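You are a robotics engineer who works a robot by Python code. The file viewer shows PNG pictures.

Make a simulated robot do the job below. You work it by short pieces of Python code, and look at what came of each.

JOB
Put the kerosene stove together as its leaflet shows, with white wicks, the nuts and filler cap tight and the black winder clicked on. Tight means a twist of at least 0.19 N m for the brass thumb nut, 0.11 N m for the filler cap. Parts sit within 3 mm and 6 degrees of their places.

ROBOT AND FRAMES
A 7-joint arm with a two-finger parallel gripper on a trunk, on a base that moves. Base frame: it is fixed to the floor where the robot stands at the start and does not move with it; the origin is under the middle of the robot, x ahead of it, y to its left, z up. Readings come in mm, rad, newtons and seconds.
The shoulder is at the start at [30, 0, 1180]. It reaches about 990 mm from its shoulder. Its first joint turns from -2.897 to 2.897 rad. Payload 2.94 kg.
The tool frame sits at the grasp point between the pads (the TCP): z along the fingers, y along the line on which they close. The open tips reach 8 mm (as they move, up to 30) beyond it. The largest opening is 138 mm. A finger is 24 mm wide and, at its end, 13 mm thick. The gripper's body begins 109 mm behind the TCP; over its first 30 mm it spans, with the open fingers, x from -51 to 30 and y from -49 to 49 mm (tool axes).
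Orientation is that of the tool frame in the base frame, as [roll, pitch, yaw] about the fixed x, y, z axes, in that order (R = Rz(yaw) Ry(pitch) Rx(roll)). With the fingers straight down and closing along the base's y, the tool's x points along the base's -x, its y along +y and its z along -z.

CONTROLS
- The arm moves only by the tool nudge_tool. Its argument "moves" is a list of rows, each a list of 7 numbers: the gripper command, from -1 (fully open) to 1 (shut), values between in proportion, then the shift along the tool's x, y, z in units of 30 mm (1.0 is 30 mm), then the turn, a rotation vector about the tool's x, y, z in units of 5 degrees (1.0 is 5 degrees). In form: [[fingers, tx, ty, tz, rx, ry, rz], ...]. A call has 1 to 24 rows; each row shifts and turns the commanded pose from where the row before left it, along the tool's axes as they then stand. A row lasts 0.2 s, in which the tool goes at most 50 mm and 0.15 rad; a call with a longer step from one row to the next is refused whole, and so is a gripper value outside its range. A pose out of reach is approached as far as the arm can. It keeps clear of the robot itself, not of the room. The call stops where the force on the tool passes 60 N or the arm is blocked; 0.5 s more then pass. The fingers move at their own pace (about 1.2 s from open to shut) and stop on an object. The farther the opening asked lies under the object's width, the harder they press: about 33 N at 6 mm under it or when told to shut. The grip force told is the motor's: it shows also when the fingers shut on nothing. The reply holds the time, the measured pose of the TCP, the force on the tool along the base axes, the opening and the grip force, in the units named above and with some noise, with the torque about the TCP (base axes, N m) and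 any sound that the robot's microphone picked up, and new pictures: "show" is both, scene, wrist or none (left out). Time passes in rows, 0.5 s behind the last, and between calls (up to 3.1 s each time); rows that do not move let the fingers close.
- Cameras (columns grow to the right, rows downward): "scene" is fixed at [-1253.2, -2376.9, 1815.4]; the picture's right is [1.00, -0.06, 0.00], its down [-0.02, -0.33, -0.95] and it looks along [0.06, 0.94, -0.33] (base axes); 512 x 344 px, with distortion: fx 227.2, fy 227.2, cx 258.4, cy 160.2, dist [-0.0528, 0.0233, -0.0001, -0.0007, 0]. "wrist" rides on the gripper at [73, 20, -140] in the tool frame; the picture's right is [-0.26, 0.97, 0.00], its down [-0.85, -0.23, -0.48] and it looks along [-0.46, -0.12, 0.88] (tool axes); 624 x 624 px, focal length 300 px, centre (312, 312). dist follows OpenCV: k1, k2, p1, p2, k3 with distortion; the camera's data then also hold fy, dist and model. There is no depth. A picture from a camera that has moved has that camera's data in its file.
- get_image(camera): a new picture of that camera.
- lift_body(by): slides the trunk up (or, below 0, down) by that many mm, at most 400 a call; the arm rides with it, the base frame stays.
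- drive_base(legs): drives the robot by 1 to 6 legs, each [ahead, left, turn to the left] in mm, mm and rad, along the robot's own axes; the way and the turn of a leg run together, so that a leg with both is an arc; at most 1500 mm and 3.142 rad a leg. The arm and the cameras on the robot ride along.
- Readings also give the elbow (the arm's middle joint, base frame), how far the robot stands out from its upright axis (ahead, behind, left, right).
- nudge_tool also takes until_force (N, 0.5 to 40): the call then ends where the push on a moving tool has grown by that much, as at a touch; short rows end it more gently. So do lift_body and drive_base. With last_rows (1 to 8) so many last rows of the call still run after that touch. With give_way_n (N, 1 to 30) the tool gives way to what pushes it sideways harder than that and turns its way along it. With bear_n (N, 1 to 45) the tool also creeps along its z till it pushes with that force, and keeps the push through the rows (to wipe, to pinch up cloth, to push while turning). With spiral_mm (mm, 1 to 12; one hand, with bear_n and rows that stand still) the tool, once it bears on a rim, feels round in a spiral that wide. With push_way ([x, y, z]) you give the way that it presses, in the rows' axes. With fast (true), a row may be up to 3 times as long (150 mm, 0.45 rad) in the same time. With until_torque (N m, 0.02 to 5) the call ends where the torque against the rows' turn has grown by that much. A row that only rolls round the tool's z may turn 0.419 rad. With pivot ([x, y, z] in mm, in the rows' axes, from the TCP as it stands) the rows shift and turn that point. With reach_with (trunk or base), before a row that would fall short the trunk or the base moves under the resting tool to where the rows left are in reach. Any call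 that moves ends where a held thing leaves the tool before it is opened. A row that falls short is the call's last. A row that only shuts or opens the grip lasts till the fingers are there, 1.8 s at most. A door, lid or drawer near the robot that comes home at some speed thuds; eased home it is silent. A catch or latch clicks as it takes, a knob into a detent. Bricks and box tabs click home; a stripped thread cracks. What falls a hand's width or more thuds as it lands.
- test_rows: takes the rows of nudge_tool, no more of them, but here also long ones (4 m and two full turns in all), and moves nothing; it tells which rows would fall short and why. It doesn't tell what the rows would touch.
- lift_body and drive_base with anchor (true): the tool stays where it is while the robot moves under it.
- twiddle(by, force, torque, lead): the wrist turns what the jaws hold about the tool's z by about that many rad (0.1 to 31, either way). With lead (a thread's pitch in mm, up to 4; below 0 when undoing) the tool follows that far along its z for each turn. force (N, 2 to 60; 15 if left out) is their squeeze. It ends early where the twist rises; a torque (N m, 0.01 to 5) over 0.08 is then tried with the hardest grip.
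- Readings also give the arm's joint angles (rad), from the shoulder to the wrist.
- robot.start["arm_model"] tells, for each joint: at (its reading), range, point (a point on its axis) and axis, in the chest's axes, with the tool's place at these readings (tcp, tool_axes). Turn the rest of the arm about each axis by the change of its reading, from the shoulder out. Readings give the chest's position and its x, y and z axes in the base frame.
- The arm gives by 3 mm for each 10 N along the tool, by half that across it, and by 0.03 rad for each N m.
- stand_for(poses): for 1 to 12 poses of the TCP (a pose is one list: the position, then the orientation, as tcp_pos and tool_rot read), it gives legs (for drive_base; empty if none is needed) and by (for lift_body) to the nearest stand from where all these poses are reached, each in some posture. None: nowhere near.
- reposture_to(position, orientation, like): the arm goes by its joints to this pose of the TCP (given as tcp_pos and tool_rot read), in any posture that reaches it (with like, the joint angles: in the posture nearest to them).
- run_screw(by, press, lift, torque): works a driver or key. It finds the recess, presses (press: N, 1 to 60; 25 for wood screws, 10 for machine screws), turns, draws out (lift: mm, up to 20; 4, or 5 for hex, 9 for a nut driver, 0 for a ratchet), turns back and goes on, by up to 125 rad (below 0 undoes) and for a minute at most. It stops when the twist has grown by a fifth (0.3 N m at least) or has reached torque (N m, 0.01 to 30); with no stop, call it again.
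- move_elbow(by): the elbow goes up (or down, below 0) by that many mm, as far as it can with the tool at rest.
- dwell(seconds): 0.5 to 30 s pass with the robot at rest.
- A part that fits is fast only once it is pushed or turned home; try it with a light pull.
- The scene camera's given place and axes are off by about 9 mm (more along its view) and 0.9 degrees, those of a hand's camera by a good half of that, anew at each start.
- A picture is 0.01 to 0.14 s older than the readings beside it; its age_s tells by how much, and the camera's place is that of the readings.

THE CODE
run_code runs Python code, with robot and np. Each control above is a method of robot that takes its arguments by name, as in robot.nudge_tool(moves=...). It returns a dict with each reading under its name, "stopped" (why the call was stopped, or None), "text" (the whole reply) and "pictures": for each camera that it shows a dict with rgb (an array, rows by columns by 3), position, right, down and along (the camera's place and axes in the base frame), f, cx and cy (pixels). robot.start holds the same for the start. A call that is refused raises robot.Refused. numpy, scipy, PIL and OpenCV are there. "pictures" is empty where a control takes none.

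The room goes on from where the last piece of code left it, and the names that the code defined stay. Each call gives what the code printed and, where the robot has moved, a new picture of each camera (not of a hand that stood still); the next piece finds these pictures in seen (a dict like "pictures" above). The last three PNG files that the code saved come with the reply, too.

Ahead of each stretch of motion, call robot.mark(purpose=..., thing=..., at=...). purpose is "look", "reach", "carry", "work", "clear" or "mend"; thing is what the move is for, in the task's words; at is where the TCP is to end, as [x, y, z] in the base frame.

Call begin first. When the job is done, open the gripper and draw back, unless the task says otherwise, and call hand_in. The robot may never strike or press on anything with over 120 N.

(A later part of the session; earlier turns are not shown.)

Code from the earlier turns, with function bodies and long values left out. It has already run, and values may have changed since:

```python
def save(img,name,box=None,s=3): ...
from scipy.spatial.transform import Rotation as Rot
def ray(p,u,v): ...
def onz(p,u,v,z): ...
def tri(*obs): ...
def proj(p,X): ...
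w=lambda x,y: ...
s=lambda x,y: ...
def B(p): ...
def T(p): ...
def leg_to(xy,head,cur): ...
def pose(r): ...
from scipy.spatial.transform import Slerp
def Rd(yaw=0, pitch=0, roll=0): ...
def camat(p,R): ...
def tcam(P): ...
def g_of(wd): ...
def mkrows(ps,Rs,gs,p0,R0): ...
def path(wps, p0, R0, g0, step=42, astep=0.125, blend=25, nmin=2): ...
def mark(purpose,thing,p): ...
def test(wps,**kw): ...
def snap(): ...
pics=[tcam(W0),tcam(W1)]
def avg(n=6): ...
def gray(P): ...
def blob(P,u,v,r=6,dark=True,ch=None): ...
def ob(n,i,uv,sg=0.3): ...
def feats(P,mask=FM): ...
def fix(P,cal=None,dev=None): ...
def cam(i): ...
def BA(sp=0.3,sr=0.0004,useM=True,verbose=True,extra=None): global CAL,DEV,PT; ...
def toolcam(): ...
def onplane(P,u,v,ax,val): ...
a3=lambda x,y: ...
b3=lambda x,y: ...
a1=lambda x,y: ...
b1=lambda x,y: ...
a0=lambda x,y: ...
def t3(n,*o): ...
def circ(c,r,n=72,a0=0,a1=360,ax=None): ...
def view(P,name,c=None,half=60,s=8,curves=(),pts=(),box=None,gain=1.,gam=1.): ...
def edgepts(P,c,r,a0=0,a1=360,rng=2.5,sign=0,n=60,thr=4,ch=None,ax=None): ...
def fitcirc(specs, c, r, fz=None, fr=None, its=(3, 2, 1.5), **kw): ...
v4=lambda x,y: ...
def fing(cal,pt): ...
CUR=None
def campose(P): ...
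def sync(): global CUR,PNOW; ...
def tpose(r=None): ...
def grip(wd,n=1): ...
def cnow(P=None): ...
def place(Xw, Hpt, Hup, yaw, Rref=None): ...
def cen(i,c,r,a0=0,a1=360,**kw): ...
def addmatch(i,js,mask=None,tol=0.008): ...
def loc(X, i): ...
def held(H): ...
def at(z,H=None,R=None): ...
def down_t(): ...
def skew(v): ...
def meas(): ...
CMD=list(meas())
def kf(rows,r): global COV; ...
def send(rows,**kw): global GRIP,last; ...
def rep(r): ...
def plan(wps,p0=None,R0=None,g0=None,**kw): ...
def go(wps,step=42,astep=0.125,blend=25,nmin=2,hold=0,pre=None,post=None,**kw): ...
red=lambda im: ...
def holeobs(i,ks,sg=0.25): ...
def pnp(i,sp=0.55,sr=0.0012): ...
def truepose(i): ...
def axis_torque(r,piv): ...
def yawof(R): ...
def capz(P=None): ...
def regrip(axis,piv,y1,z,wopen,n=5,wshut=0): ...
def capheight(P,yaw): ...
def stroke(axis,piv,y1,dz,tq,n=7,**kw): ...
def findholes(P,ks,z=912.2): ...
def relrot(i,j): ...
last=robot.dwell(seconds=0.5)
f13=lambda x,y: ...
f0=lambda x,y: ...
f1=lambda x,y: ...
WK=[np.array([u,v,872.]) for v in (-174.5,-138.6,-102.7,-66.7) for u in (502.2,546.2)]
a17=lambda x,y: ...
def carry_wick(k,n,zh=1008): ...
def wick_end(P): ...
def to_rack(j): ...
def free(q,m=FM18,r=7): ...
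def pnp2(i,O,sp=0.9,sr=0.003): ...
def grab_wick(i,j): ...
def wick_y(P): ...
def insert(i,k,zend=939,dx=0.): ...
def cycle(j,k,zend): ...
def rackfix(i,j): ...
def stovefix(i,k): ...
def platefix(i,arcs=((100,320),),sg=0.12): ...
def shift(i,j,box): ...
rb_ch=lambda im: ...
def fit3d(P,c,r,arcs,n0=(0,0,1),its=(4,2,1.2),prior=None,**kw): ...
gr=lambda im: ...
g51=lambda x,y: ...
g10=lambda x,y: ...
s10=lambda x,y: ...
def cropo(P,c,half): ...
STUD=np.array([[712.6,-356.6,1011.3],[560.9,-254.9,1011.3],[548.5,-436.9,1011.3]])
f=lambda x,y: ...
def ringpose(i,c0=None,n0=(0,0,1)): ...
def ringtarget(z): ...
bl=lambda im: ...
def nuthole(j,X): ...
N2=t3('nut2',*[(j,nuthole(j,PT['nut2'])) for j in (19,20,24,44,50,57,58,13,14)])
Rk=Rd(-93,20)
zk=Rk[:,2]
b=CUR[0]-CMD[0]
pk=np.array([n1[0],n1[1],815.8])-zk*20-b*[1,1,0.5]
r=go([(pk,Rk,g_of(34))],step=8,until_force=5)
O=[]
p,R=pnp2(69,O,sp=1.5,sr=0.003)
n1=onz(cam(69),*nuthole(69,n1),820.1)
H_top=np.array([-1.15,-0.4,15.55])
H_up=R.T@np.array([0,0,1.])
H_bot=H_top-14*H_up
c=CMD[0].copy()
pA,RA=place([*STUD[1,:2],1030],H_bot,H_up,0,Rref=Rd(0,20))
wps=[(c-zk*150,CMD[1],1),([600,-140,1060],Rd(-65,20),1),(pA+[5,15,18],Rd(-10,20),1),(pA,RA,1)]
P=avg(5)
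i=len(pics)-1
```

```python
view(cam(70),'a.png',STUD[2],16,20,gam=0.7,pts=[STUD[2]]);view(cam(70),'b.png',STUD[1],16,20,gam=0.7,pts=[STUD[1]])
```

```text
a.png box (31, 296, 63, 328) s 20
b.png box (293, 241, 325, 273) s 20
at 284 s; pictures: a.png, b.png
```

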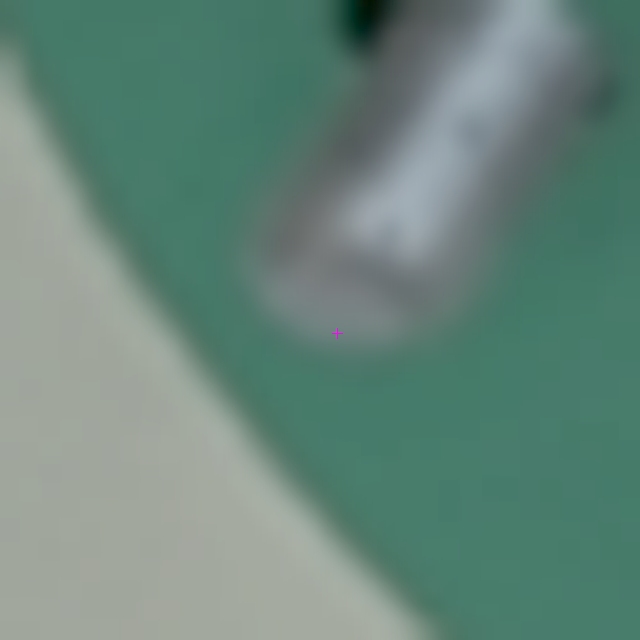

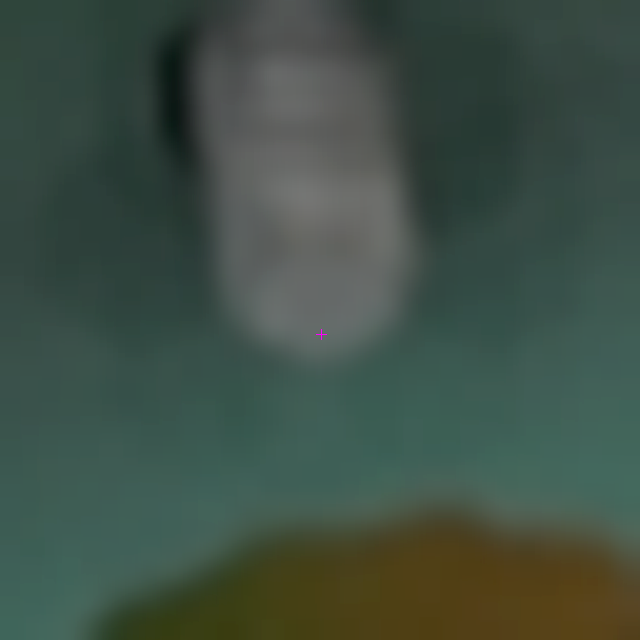

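```python
P=fix(pics[70]);O=[(STUD[1],np.array([293+319/20,241+303/20]),0.2),(STUD[2],np.array([31+338/20,296+310/20]),0.3),(N2,nuthole(70,N2),0.4)]
p,R=pnp2(70,O,sp=1.0,sr=0.004)
n_=onz(cam(70),*nuthole(70,p+R@H_top),(p+R@H_top)[2]);print('nut top in tool',R.T@(n_-p),'up',R@H_up)
hb=p+R@H_bot;d=STUD[1]-hb;print('bottom',hb,'corr',d,'bias',p-CMD[0]);d[2]=0
c=CMD[0]+d;RA=CMD[1].copy()
r=go([(c-[0,0,10],RA,1),(c-[0,0,32],RA,1)],step=4,blend=2,until_force=4)
print(held(H_bot))
```

```text
pnp 70 [-0.27 -1.81 -1.35  0.49  0.01  0.37] res [ 0.1  0.1 -0.  -0.1 -0.1 -0. ]
nut top in tool [-1.48 -0.29 15.67] up [-0.  0.  1.]
bottom [ 563.53 -255.21 1030.23] corr [ -2.63   0.31 -18.93] bias [ 2.27 -0.15  0.18]
t 286.2 p [ 552.87 -254.75 1031.52] yaw 0.2 z [ 345   -1 -938] F [ 0.32 -0.65  0.1 ] M [ 0.03 -0.04  0.  ] w 25.2 33.0 q [-1.17  0.12 -0.81  2.37 -0.12  0.37  0.47]
   >> stopped in row 9: the force on the tool changed by as much as was asked; the commanded pose now lies on the row's line, as far along as the tool got
[ 559.05 -254.68 1003.64]
at 286 s; pictures: scene, wrist
```

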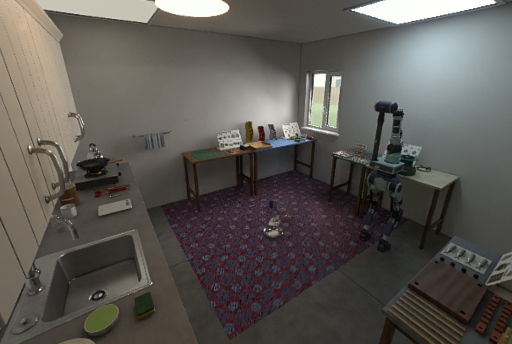

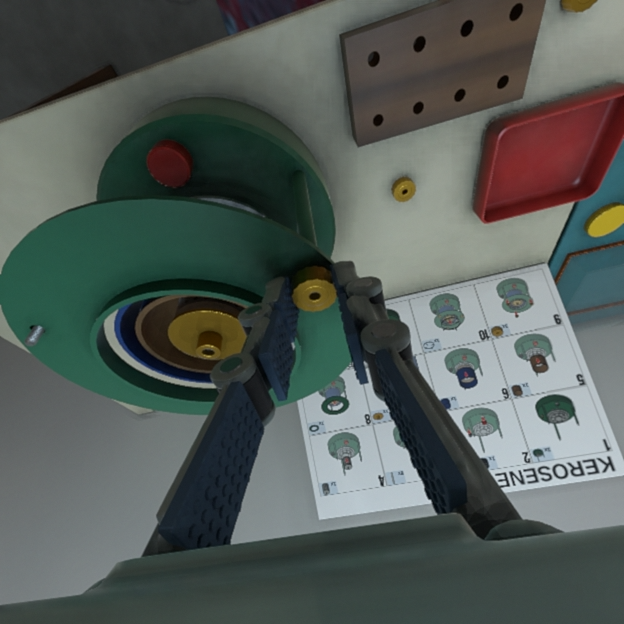

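```python
nt=CMD[0]+CMD[1]@H_top;print(nt)
H1=np.array([0,0,14.3]);nt1=np.array([560.4,-254.9,nt[2]]);n=15;ps=[];Rs=[]
sl=Slerp([0,1],Rot.from_matrix([CMD[1],Rd(0)]))
for k in range(1,n+1):
    f=k/n;f2=min(1,f*2.2);Q=Rot.from_euler('z',100*f,degrees=True).as_matrix()@sl(f2).as_matrix()
    Rs.append(Q);ps.append(nt+(nt1-nt)*f2-Q@(H_top+(H1-H_top)*f2))
g=g_of(34);rows=mkrows(ps,Rs,[g]*n,*CMD);print(np.max(np.linalg.norm(np.array(rows)[:,4:],axis=1))*5)
print(robot.test_rows(moves=rows)['text'])
```

```text
[ 559.27 -255.16 1017.3 ]
7.283390185266846
every row is in reach
at 286 s; pictures: scene, wrist
```

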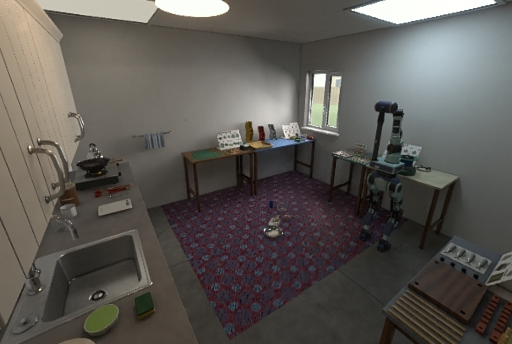

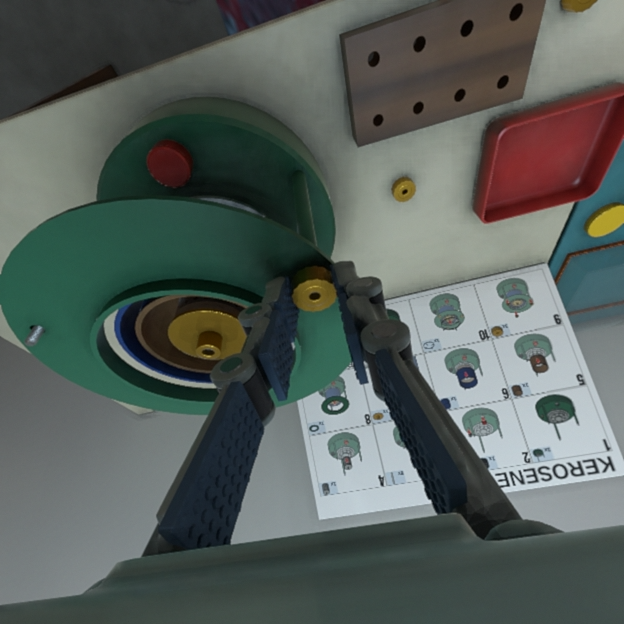

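```python
mark('work','brass thumb nut 1',ps[-1])
send([[g,0,0,0,0,0,0]]+rows)
def nut_in_tool(zt):
    P=fix(PNOW);p,R=CUR;X=p+R@[0,0,zt]
    c_,r_=fitcirc([(P,0,360)],X,7.3,fz=X[2],fr=7.3,its=(1.5,1.2),thr=1) if False else (None,None)
    uv,_=blob(P,*proj(P,X),11,ch=P['rgb'][...,0].astype(float)-0.0*P['rgb'][...,2]);return R.T@(onz(P,*uv,X[2])-p)
P=avg(4);i=len(pics)-1;print(i,nut_in_tool(14.3))
view(fix(P),'a.png',CUR[0]+CUR[1]@H1,50,9,gam=0.7,curves=[circ(held(H1),12.6)],pts=[held(H1)])
```

```text
t 290.1 p [ 560.05 -254.48 1031.72] yaw 100.3 z [   -3     0 -1000] F [ 0.19  0.12 -0.3 ] M [-0.05 -0.04  0.01] w 34.3 0.0 q [-0.62  0.29 -0.37  2.05  0.14  0.83 -1.58]
   err mm [-0.35  0.42  0.12] mrad [0.24 2.58 5.16]
71 [-0.67 -0.64 14.3 ]
a.png box (264, 244, 364, 344) s 9
at 290 s; pictures: scene, wrist, a.png
```

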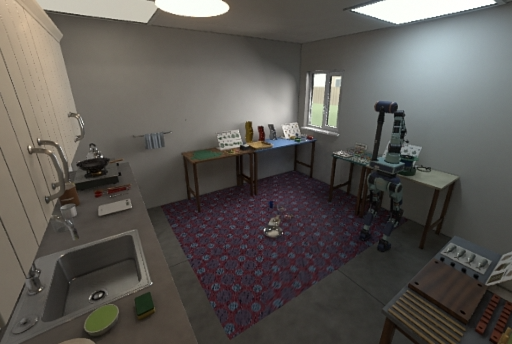

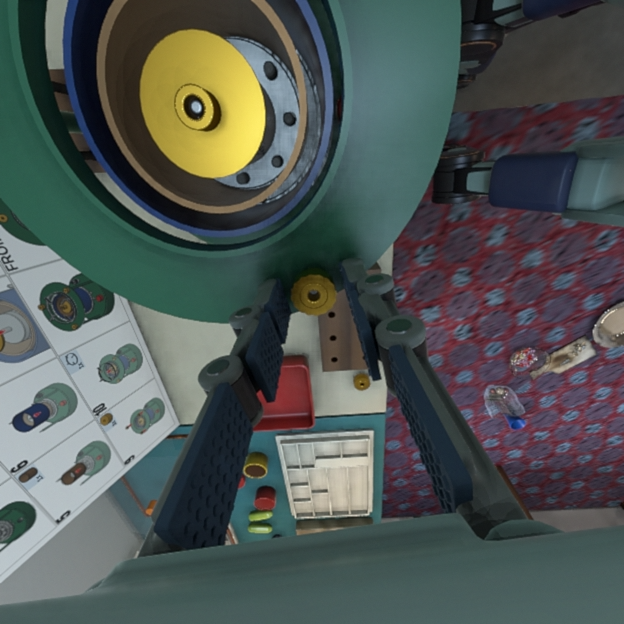

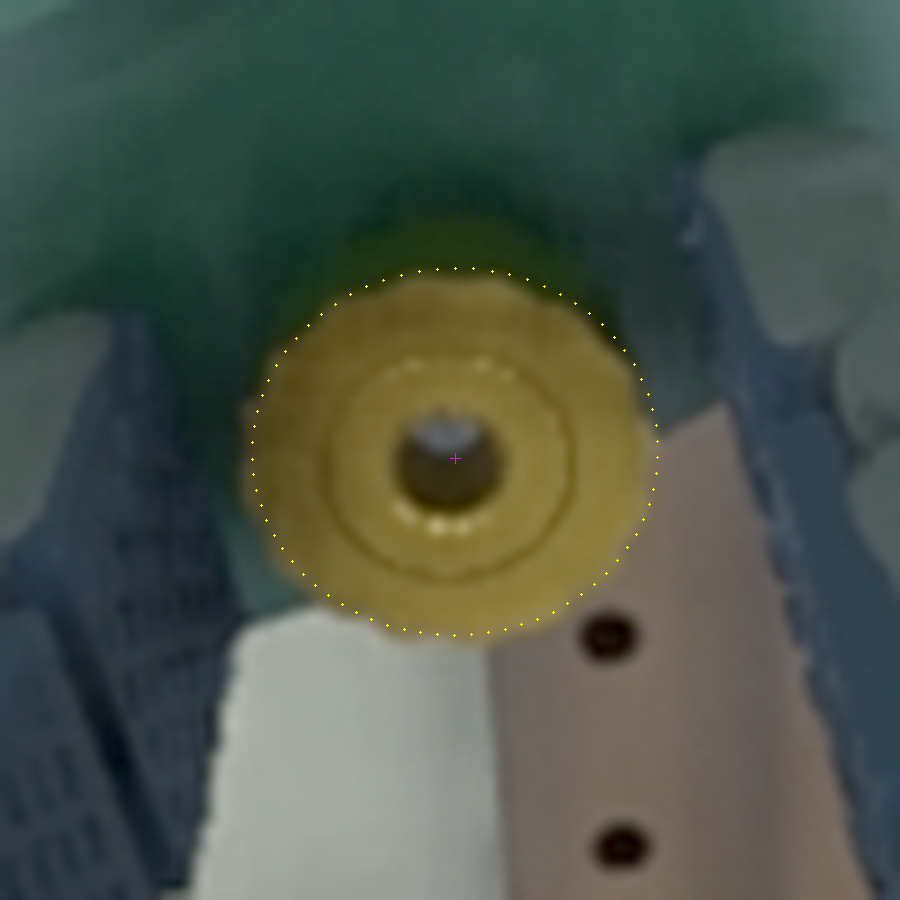

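```python
def allow(): return [l for l in last['text'].split('\n') if l.startswith('joints allow')]
print(allow())
def nutsize():
    # depth of the nut's top in the tool frame from the hole's place, taking it to lie on the tool's axis
    P=fix(PNOW);p,R=CUR;X=p+R@[0,0,14.3];uv,_=blob(P,*proj(P,X),11,ch=P['rgb'][...,0].astype(float));return uv
grip(0);z0=meas()[0][2];print(nutsize())
r=send([[1,0,0,0,0,0,3.0]]*16,bear_n=3,until_torque=0.2)
print('dz',meas()[0][2]-z0,nutsize(),allow())
```

```text
["joints allow a turn about the tool's z of: [5.411, -1.571]"]
t 290.9 p [ 560.19 -254.61 1031.77] yaw 100.3 z [   -3     1 -1000] F [0. 0. 0.] M [ 0.    0.02 -0.02] w 25.1 32.3 q [-0.62  0.29 -0.37  2.05  0.14  0.83 -1.58]
   >> mean force: [0.23, 0.03, -0.19]
   err mm [-0.03  0.07  0.11] mrad [1.27 2.49 4.54]
[314.38 296.81]
t 294.6 p [ 560.63 -254.67 1030.56] yaw -140.3 z [    3    -1 -1000] F [0.21 0.57 2.8 ] M [-0.04  0.02  0.03] w 25.1 31.9 q [-1.22  0.51 -1.13  2.05  0.58  0.94  2.23]
dz -1.2157868824031084 [314.26 296.19] ["joints allow a turn about the tool's z of: [1.222, -5.76]"]
at 295 s; pictures: scene, wrist
```

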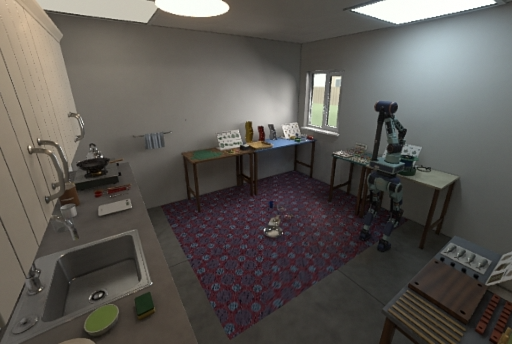

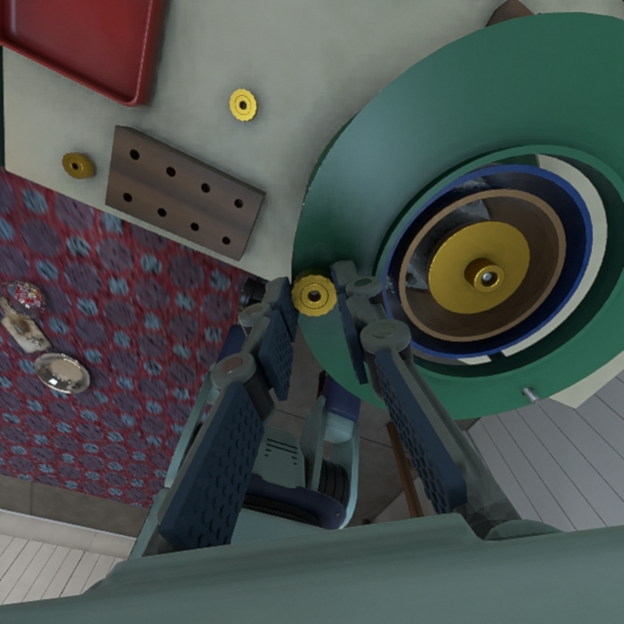

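```python
def rewind(y1,up=1.0,wopen=31.5):
    y0=yawof(meas()[1]);d=(y1-y0)%360-8;n=int(np.ceil(d/22.));g=g_of(wopen)
    return send([[g,0,0,0,0,0,0],[g,0,0,-up/30,0,0,-1.6]]+[[g,0,0,0,0,0,-d/n/5]]*n+[[1,0,0,0,0,0,0]])
def screw(deg,per,tq=0.24):
    z0=meas()[0][2];y0=yawof(meas()[1]);n=int(round(deg/per));assert n<=24
    r=send([[1,0,0,0,0,0,per/5]]*n,bear_n=3,until_torque=tq)
    d=(y0-yawof(meas()[1]))%360;print('== turned %.0f dz %.2f'%(d,meas()[0][2]-z0),nutsize());return d,r
rewind(100)
tn=240;d,r=screw(240,10);tn+=d;print(tn)
```

```text
t 298.6 p [ 560.97 -254.39 1031.32] yaw 100.6 z [    0    -1 -1000] F [-0.81  0.    0.2 ] M [0.02 0.02 0.01] w 25.1 32.7 q [-0.53  0.28 -0.26  2.05  0.09  0.83 -1.55]
   err mm [ 0.34  0.27 -0.23] mrad [-0.13  2.17 10.54]
t 303.8 p [ 560.04 -254.93 1030.35] yaw -139.9 z [    2     3 -1000] F [0.19 0.12 3.2 ] M [0.01 0.06 0.03] w 25.1 32.8 q [-1.13  0.44 -1.    2.05  0.47  0.9   2.31]
== turned 240 dz -0.97 [314.06 296.02]
480.4765132480387
at 304 s; pictures: scene, wrist
```

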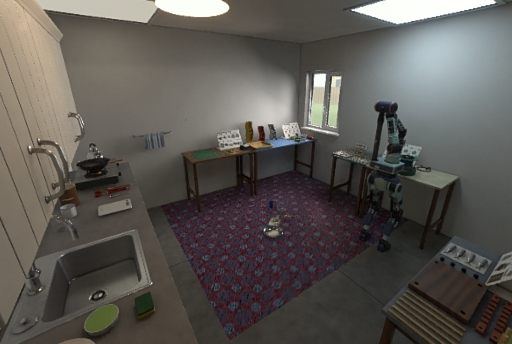

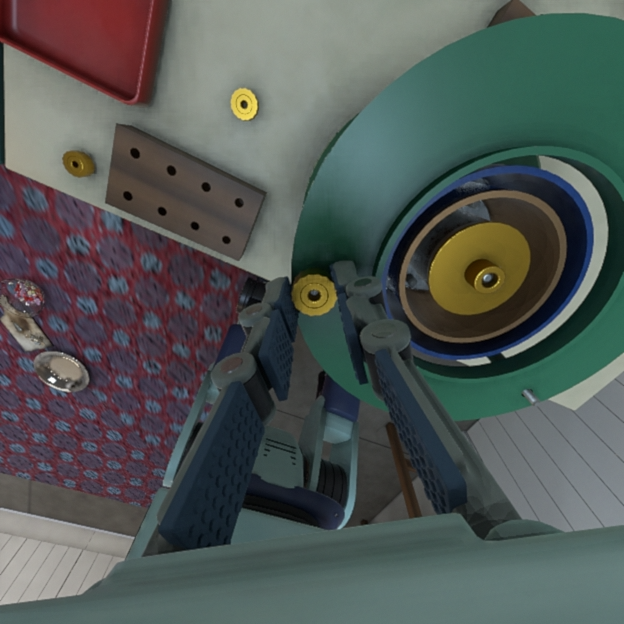

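```python
for k in range(2):
    rewind(100,up=0.4)
    d,r=screw(240,10);tn+=d;print(tn)
    if r['stopped']: break
P=avg(4);view(fix(P),'a.png',held(H1),40,10,gam=0.8)
```

```text
t 307.8 p [ 559.87 -254.85 1031.28] yaw 100.5 z [    0     2 -1000] F [-0.87 -0.31  0.5 ] M [0.02 0.02 0.  ] w 25.1 32.0 q [-0.41  0.27 -0.13  2.05  0.05  0.82 -1.51]
   err mm [-0.17  0.08  0.53] mrad [-0.57  1.82  8.74]
t 313.0 p [ 560.04 -254.43 1029.65] yaw -140.0 z [    2     1 -1000] F [-0.18  0.68  3.4 ] M [-0.01  0.02  0.03] w 25.1 32.8 q [-1.02  0.38 -0.84  2.05  0.37  0.86  2.4 ]
== turned 240 dz -1.63 [314.   295.92]
720.9549675800229
t 317.0 p [ 561.1  -254.88 1029.29] yaw 100.1 z [    4    -2 -1000] F [ 0.69 -0.4  -0.4 ] M [ 0.03 -0.05  0.02] w 25.1 32.7 q [-0.34  0.27 -0.04  2.05  0.01  0.81 -1.46]
   err mm [ 1.06 -0.45 -0.76] mrad [-3.01 -2.16  1.83]
t 322.3 p [ 559.51 -254.98 1028.73] yaw -139.9 z [    1     3 -1000] F [-0.47  0.39  2.5 ] M [0.02 0.03 0.  ] w 25.1 33.1 q [-0.93  0.35 -0.74  2.05  0.32  0.85  2.44]
== turned 240 dz -0.56 [314.13 296.92]
960.9786923412478
a.png box (274, 254, 354, 334) s 10
at 322 s; pictures: scene, wrist, a.png
```

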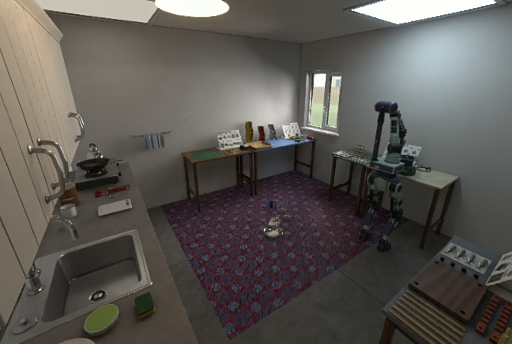

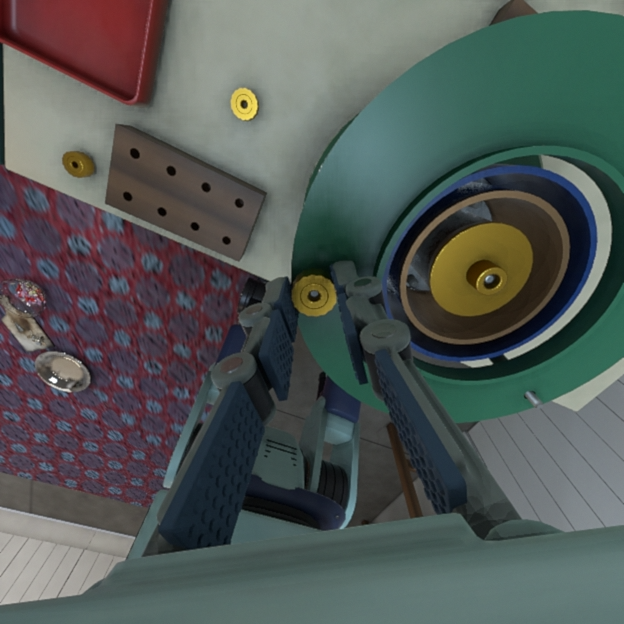

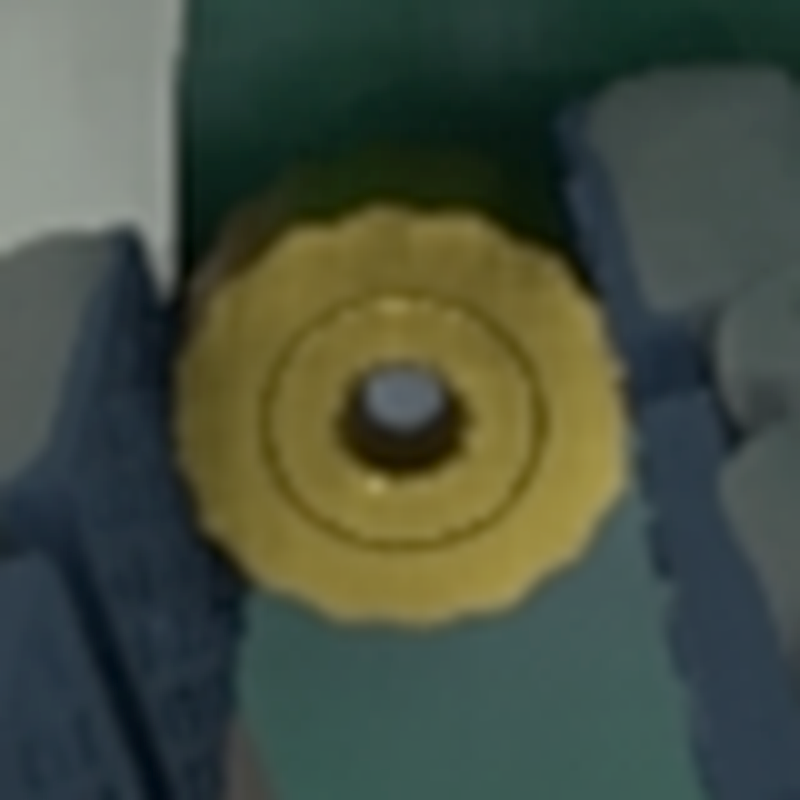

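```python
rewind(100,up=0.4)
d,r=screw(216,9);tn+=d;print(tn)
```

```text
t 326.0 p [ 560.42 -254.8  1028.12] yaw 100.2 z [    1     0 -1000] F [-0.86 -1.7   0.1 ] M [-0.02  0.04  0.04] w 25.1 32.6 q [-0.28  0.28  0.02  2.05 -0.01  0.81 -1.45]
   err mm [ 0.92  0.19 -1.01] mrad [-3.34  0.47  3.27]
t 331.2 p [ 559.95 -253.68 1027.11] yaw -115.9 z [   -1     3 -1000] F [-0.52  0.3   2.3 ] M [-0.01  0.03  0.01] w 25.1 33.2 q [-0.81  0.33 -0.6   2.05  0.25  0.83  2.09]
== turned 216 dz -1.01 [314.44 298.62]
1177.1129979385396
at 331 s; pictures: scene, wrist
```

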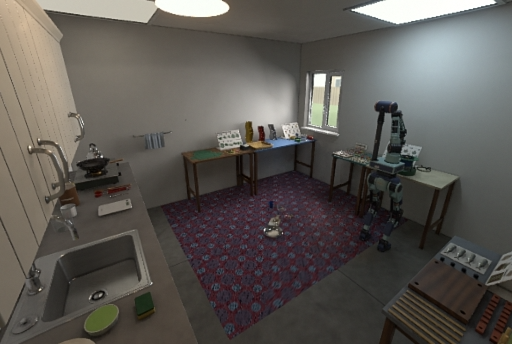

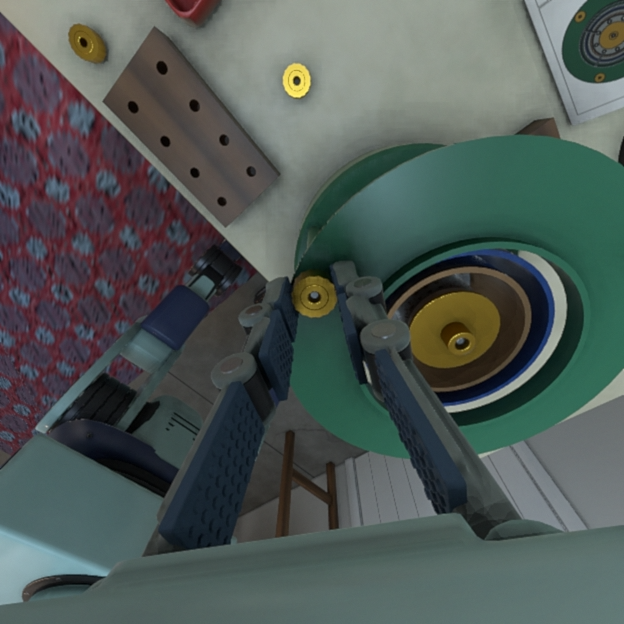

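```python
rewind(100,up=1.4)
d,r=screw(216,9);tn+=d;print(tn)
P=avg(4);view(fix(P),'a.png',held(H1),40,10,gam=0.8)
```

```text
t 335.0 p [ 560.28 -254.4  1027.79] yaw 100.0 z [    1    -3 -1000] F [-1.03  0.02  0.8 ] M [ 0.    0.   -0.01] w 25.2 32.7 q [-0.2   0.28  0.11  2.05 -0.05  0.81 -1.41]
   err mm [ 0.32 -0.71 -0.72] mrad [-6.31 -1.91  0.23]
t 340.2 p [ 559.89 -254.82 1027.31] yaw -116.0 z [    0     3 -1000] F [ 0.48 -0.16  3.5 ] M [-0.03  0.02  0.04] w 25.2 32.7 q [-0.74  0.31 -0.51  2.05  0.21  0.82  2.13]
== turned 216 dz -0.49 [314.   297.15]
1393.1135209458268
a.png box (274, 254, 354, 334) s 10
at 340 s; pictures: scene, wrist, a.png
```

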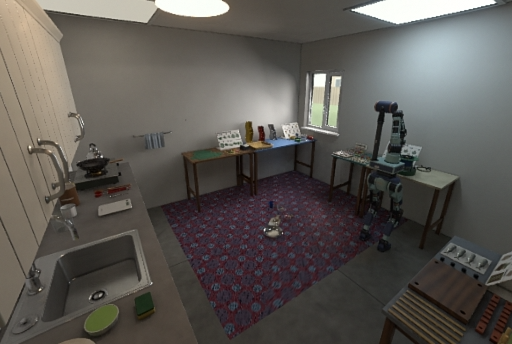

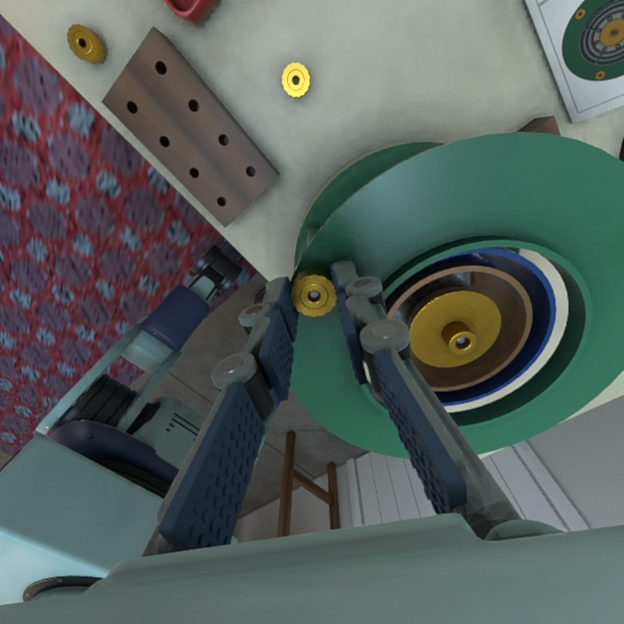

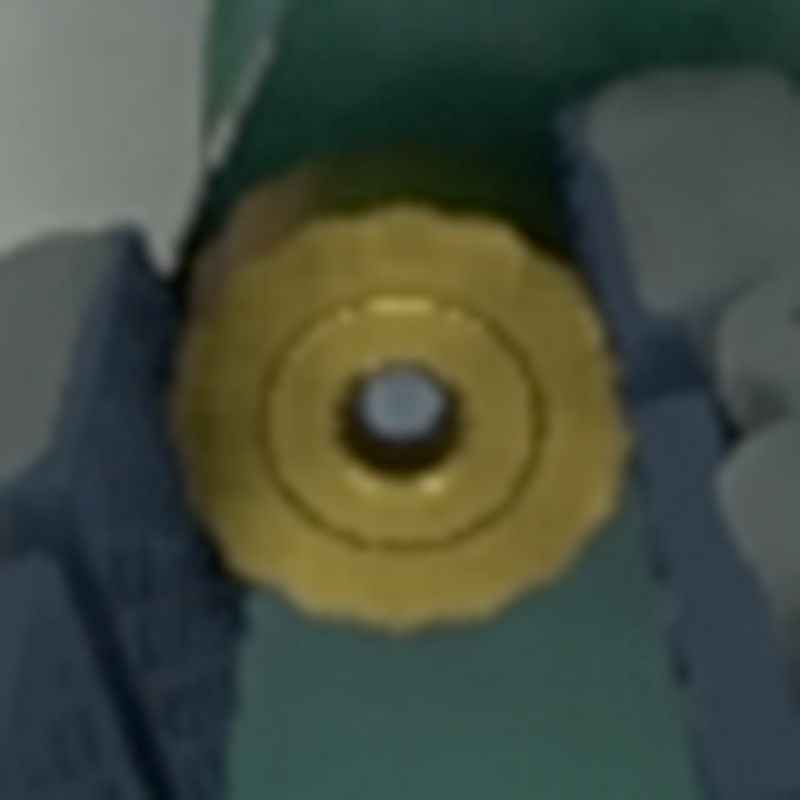

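```python
rewind(100,up=0.6)
d,r=screw(216,9);tn+=d;print(tn)
```

```text
t 344.0 p [ 559.45 -253.1  1025.3 ] yaw 99.9 z [    1     2 -1000] F [1.22 0.91 0.4 ] M [0.01 0.03 0.  ] w 25.4 31.8 q [-0.14  0.28  0.18  2.06 -0.07  0.81 -1.39]
   err mm [-0.44  1.72 -2.61] mrad [-1.55 -1.03 -2.1 ]
t 346.4 p [ 560.12 -253.5  1025.49] yaw 28.5 z [    4     0 -1000] F [ 0.04  0.67 -0.2 ] M [ 0.02  0.03 -0.26] w 24.0 32.7 q [-0.31  0.28 -0.02  2.06  0.01  0.8  -0.21]
   >> stopped in row 9: the torque grew by the amount asked; the commanded pose is now the measured one
== turned 71 dz 0.19 [314.24 298.34]
1464.4679135558454
at 346 s; pictures: scene, wrist
```

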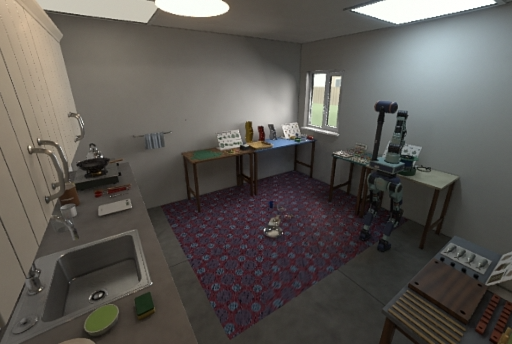

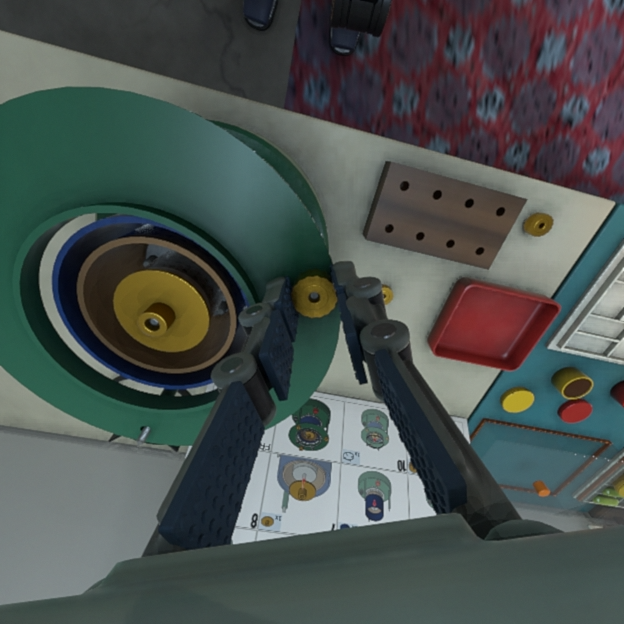

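```python
r=send([[1,0,0,0,0,0,0.1]]*8,until_torque=0.55)
```

```text
t 349.0 p [ 560.3  -254.07 1025.45] yaw 25.6 z [    3    -1 -1000] F [ 0.28 -0.51 -0.6 ] M [ 0.03 -0.01  0.33] w 24.8 32.8 q [-0.32  0.28 -0.03  2.06  0.01  0.8  -0.16]
   err mm [ 0.18 -0.57 -0.05] mrad [-0.7   0.51 18.69]
at 349 s; pictures: scene, wrist
```

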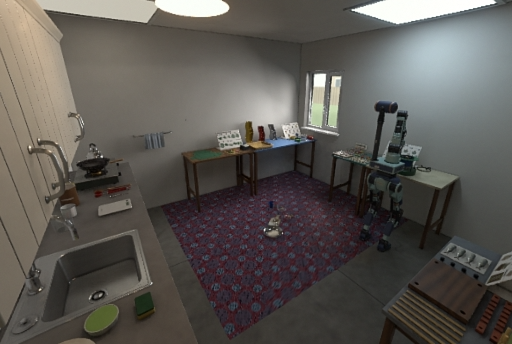

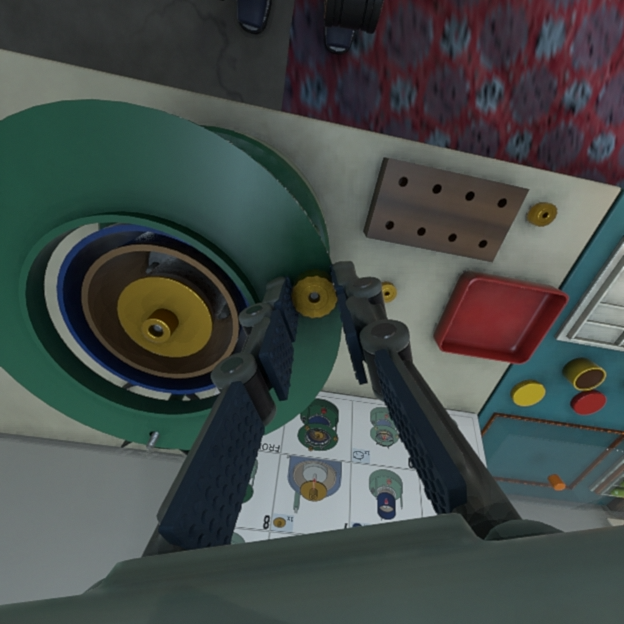

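```python
def nut_pre(N,k,via,yaw=0):
    c=CMD[0].copy();Rn=CMD[1].copy();Q=Rd(yaw)
    mark('clear','brass thumb nut %d'%(k-1),c+[0,0,32]);grip(32)
    mark('reach','brass thumb nut %d'%k,[N[0],N[1],835])
    go([(c+[0,0,32],Rn,g_of(33))]+[(v,Q,g_of(38)) for v in via]+[([N[0],N[1],895],Q,g_of(36))],step=38,blend=20)
    P=avg(4);i=len(pics)-1;n=onz(fix(P),*nuthole(i,N),820.1);print(i,n,'bias',CUR[0]-CMD[0])
    view(fix(P),'a.png',N,40,8,gam=0.8,curves=[circ(n,12.6)]);return n
n2=nut_pre(N2,2,[[625,-160,1050],[N2[0],N2[1],990]])
```

```text
t 349.6 p [ 560.24 -254.08 1025.89] yaw 25.0 z [    3    -1 -1000] F [-1.11 -0.52  0.3 ] M [ 0.01 -0.   -0.02] w 31.6 0.0 q [-0.32  0.28 -0.03  2.06  0.01  0.8  -0.15]
   >> mean force: [0.27, -0.1, -0.22]
   err mm [ 0.03 -0.29  0.42] mrad [-0.48  0.34 -0.46]
t 352.2 p [ 632.22 -148.42  894.58] yaw -0.2 z [    0    -1 -1000] F [ 0.67 -0.04  0.  ] M [-0.02 -0.01 -0.02] w 36.4 0.0 q [-0.49  0.75 -0.04  1.72  0.04  0.68  0.42]
   err mm [ 0.33 -0.59 -0.42] mrad [-1.1  -0.12 -2.69]
74 [ 632.66 -147.89  820.1 ] bias [ 0.74 -0.67 -0.09]
a.png box (275, 218, 355, 298) s 8
at 352 s; pictures: scene, wrist, a.png
```

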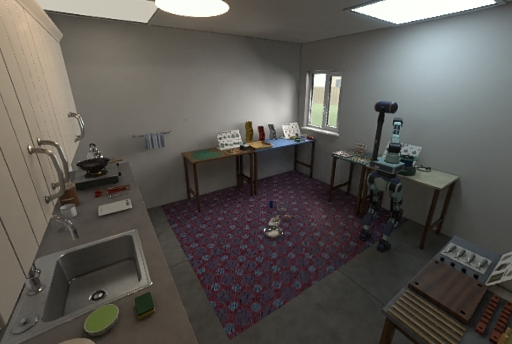

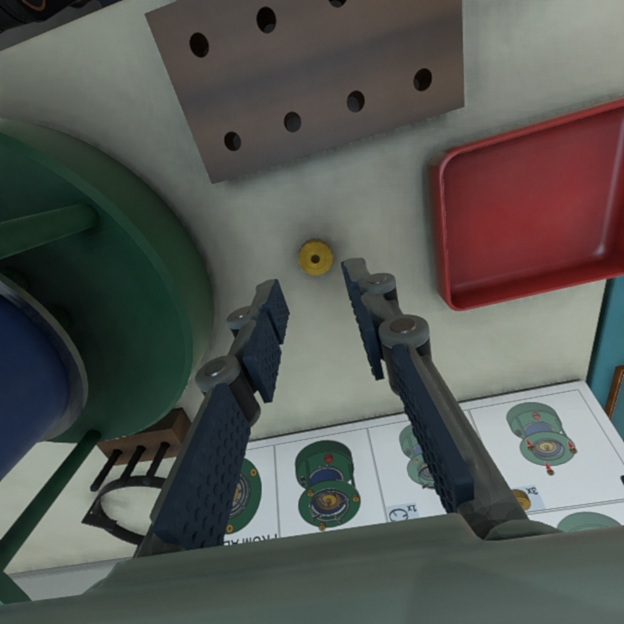

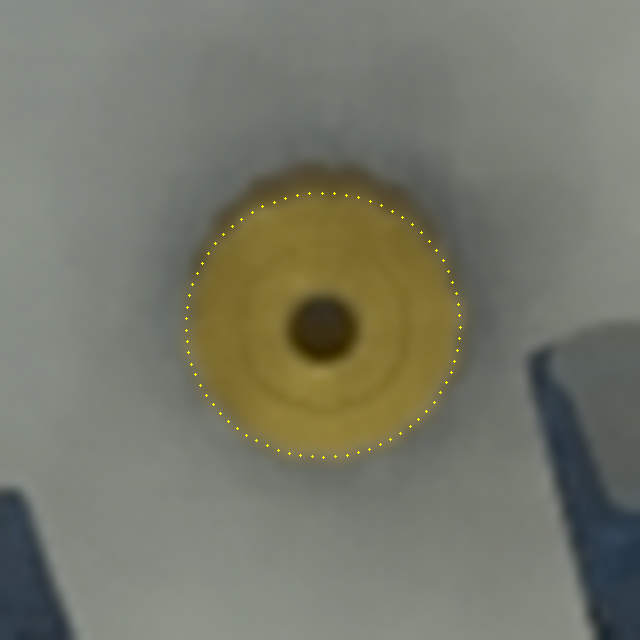

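```python
def nut_grab(n,guard=True):
    global H_top,H_bot,H_up
    b=(CUR[0]-CMD[0])*[1,1,0];Q=CMD[1].copy();Q=Rd(yawof(Q));pg=np.array([n[0],n[1],834.3])-b
    r=go([(pg,Q,g_of(34))],step=9 if guard else 16,**(dict(until_force=5) if guard else {}))
    if r['stopped']: return False
    grip(0);P=avg(4);i=len(pics)-1;p,R=campose(pics[i]);n_=onz(fix(P),*nuthole(i,n),820.1)
    H_top=R.T@(n_-p);H_up=R.T@np.array([0,0,1.]);H_bot=H_top-13.7*H_up;print(i,'H_top',H_top,p,CMD[0])
    view(fix(P),'a.png',n_,40,8,gam=0.8,curves=[circ(n_,12.6)]);return True
nut_grab(n2)
```

```text
t 355.1 p [ 632.02 -148.02  834.41] yaw -0.1 z [   -5    -3 -1000] F [-0.21 -0.57 -0.6 ] M [0.03 0.02 0.01] w 34.6 0.1 q [-0.48  0.88 -0.04  1.69  0.05  0.58  0.41]
   err mm [ 0.09 -0.8   0.11] mrad [-2.98  5.26 -0.79]
t 355.9 p [ 631.97 -148.    834.4 ] yaw -0.1 z [   -5    -3 -1000] F [-0.62 -0.68  0.3 ] M [-0.01 -0.   -0.03] w 24.4 32.3 q [-0.48  0.88 -0.04  1.69  0.05  0.58  0.41]
   >> mean force: [-0.21, -0.22, 0.36]
   err mm [ 0.11 -0.5   0.16] mrad [-2.26  4.29 -0.51]
75 H_top [-0.21 -0.5  15.31] [ 631.8  -146.95  835.41] [ 631.83 -147.65  834.25]
a.png box (273, 254, 353, 334) s 8
at 356 s; pictures: scene, wrist, a.png
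```

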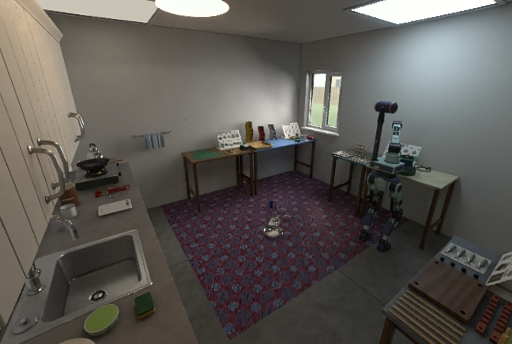

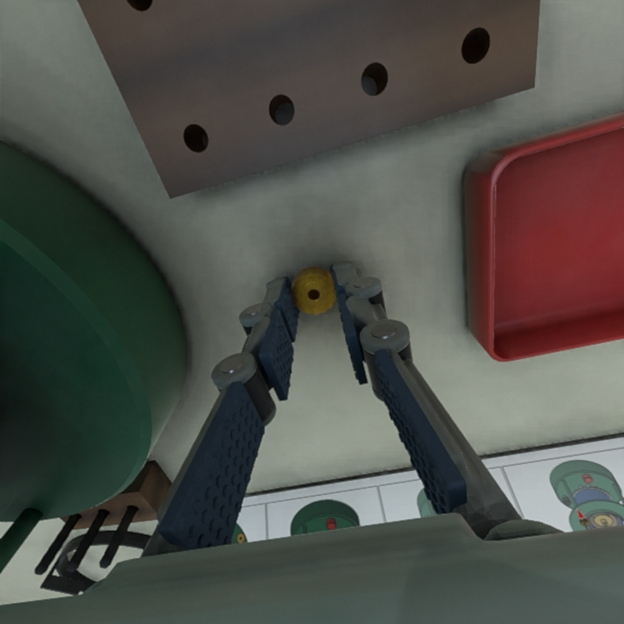

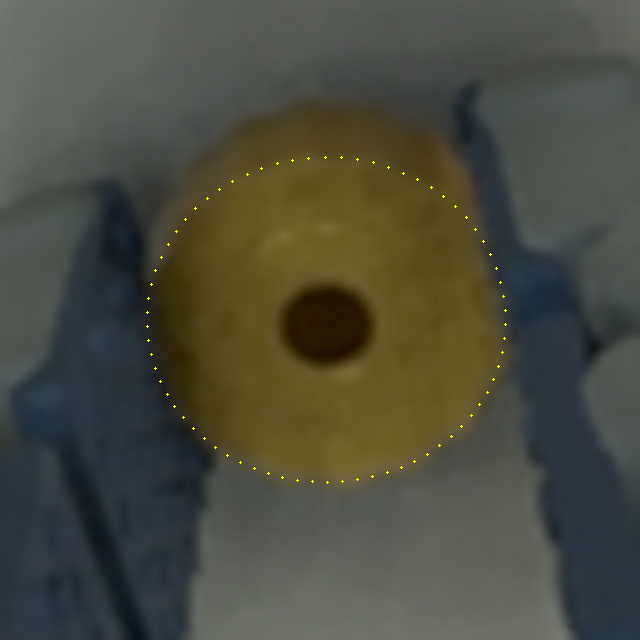

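```python
import inspect
H_top=np.array([0.0,-0.42,14.8]);H_up=np.array([0,0,-1.]);H_bot=H_top-13.7*H_up
tg=STUD[0].copy()
pH,RH=place([tg[0],tg[1],1030],H_bot,H_up,100)
wps=[([632,-148,900],Rd(0),1),([640,-165,1010],Rd(25),1),([675,-245,1064],Rd(65),1),(pH,RH,1)]
print(pH);print(test(wps))
mark('carry','brass thumb nut 2',pH-[0,0,27])
go(wps,step=36,blend=35)
P=avg(5);i=len(pics)-1;print(i,CUR[0],CMD[0])
view(fix(P),'a.png',box=(0,0,624,624),s=2,gam=0.8,curves=[circ(tg,3)])
view(fix(P),'b.png',tg,50,10,gam=0.8,pts=[tg,held(H_top),held(H_bot)])
```

```text
[ 712.19 -356.67 1058.5 ]
every row is in reach
None
t 359.7 p [ 711.69 -356.96 1059.44] yaw 100.0 z [    4    -4 -1000] F [-0.4   0.11 -0.6 ] M [-0.01 -0.03 -0.01] w 24.4 32.7 q [ 0.17  0.57  0.3   1.51 -0.18  1.08 -1.58]
   err mm [-0.49 -0.29  0.94] mrad [-4.02 -4.46 -0.82]
76 [ 711.07 -356.46 1059.08] [ 711.95 -356.67 1058.86]
a.png box (0, 0, 624, 624) s 2
b.png box (262, 223, 362, 323) s 10
at 360 s; pictures: scene, wrist, a.png, b.png
```

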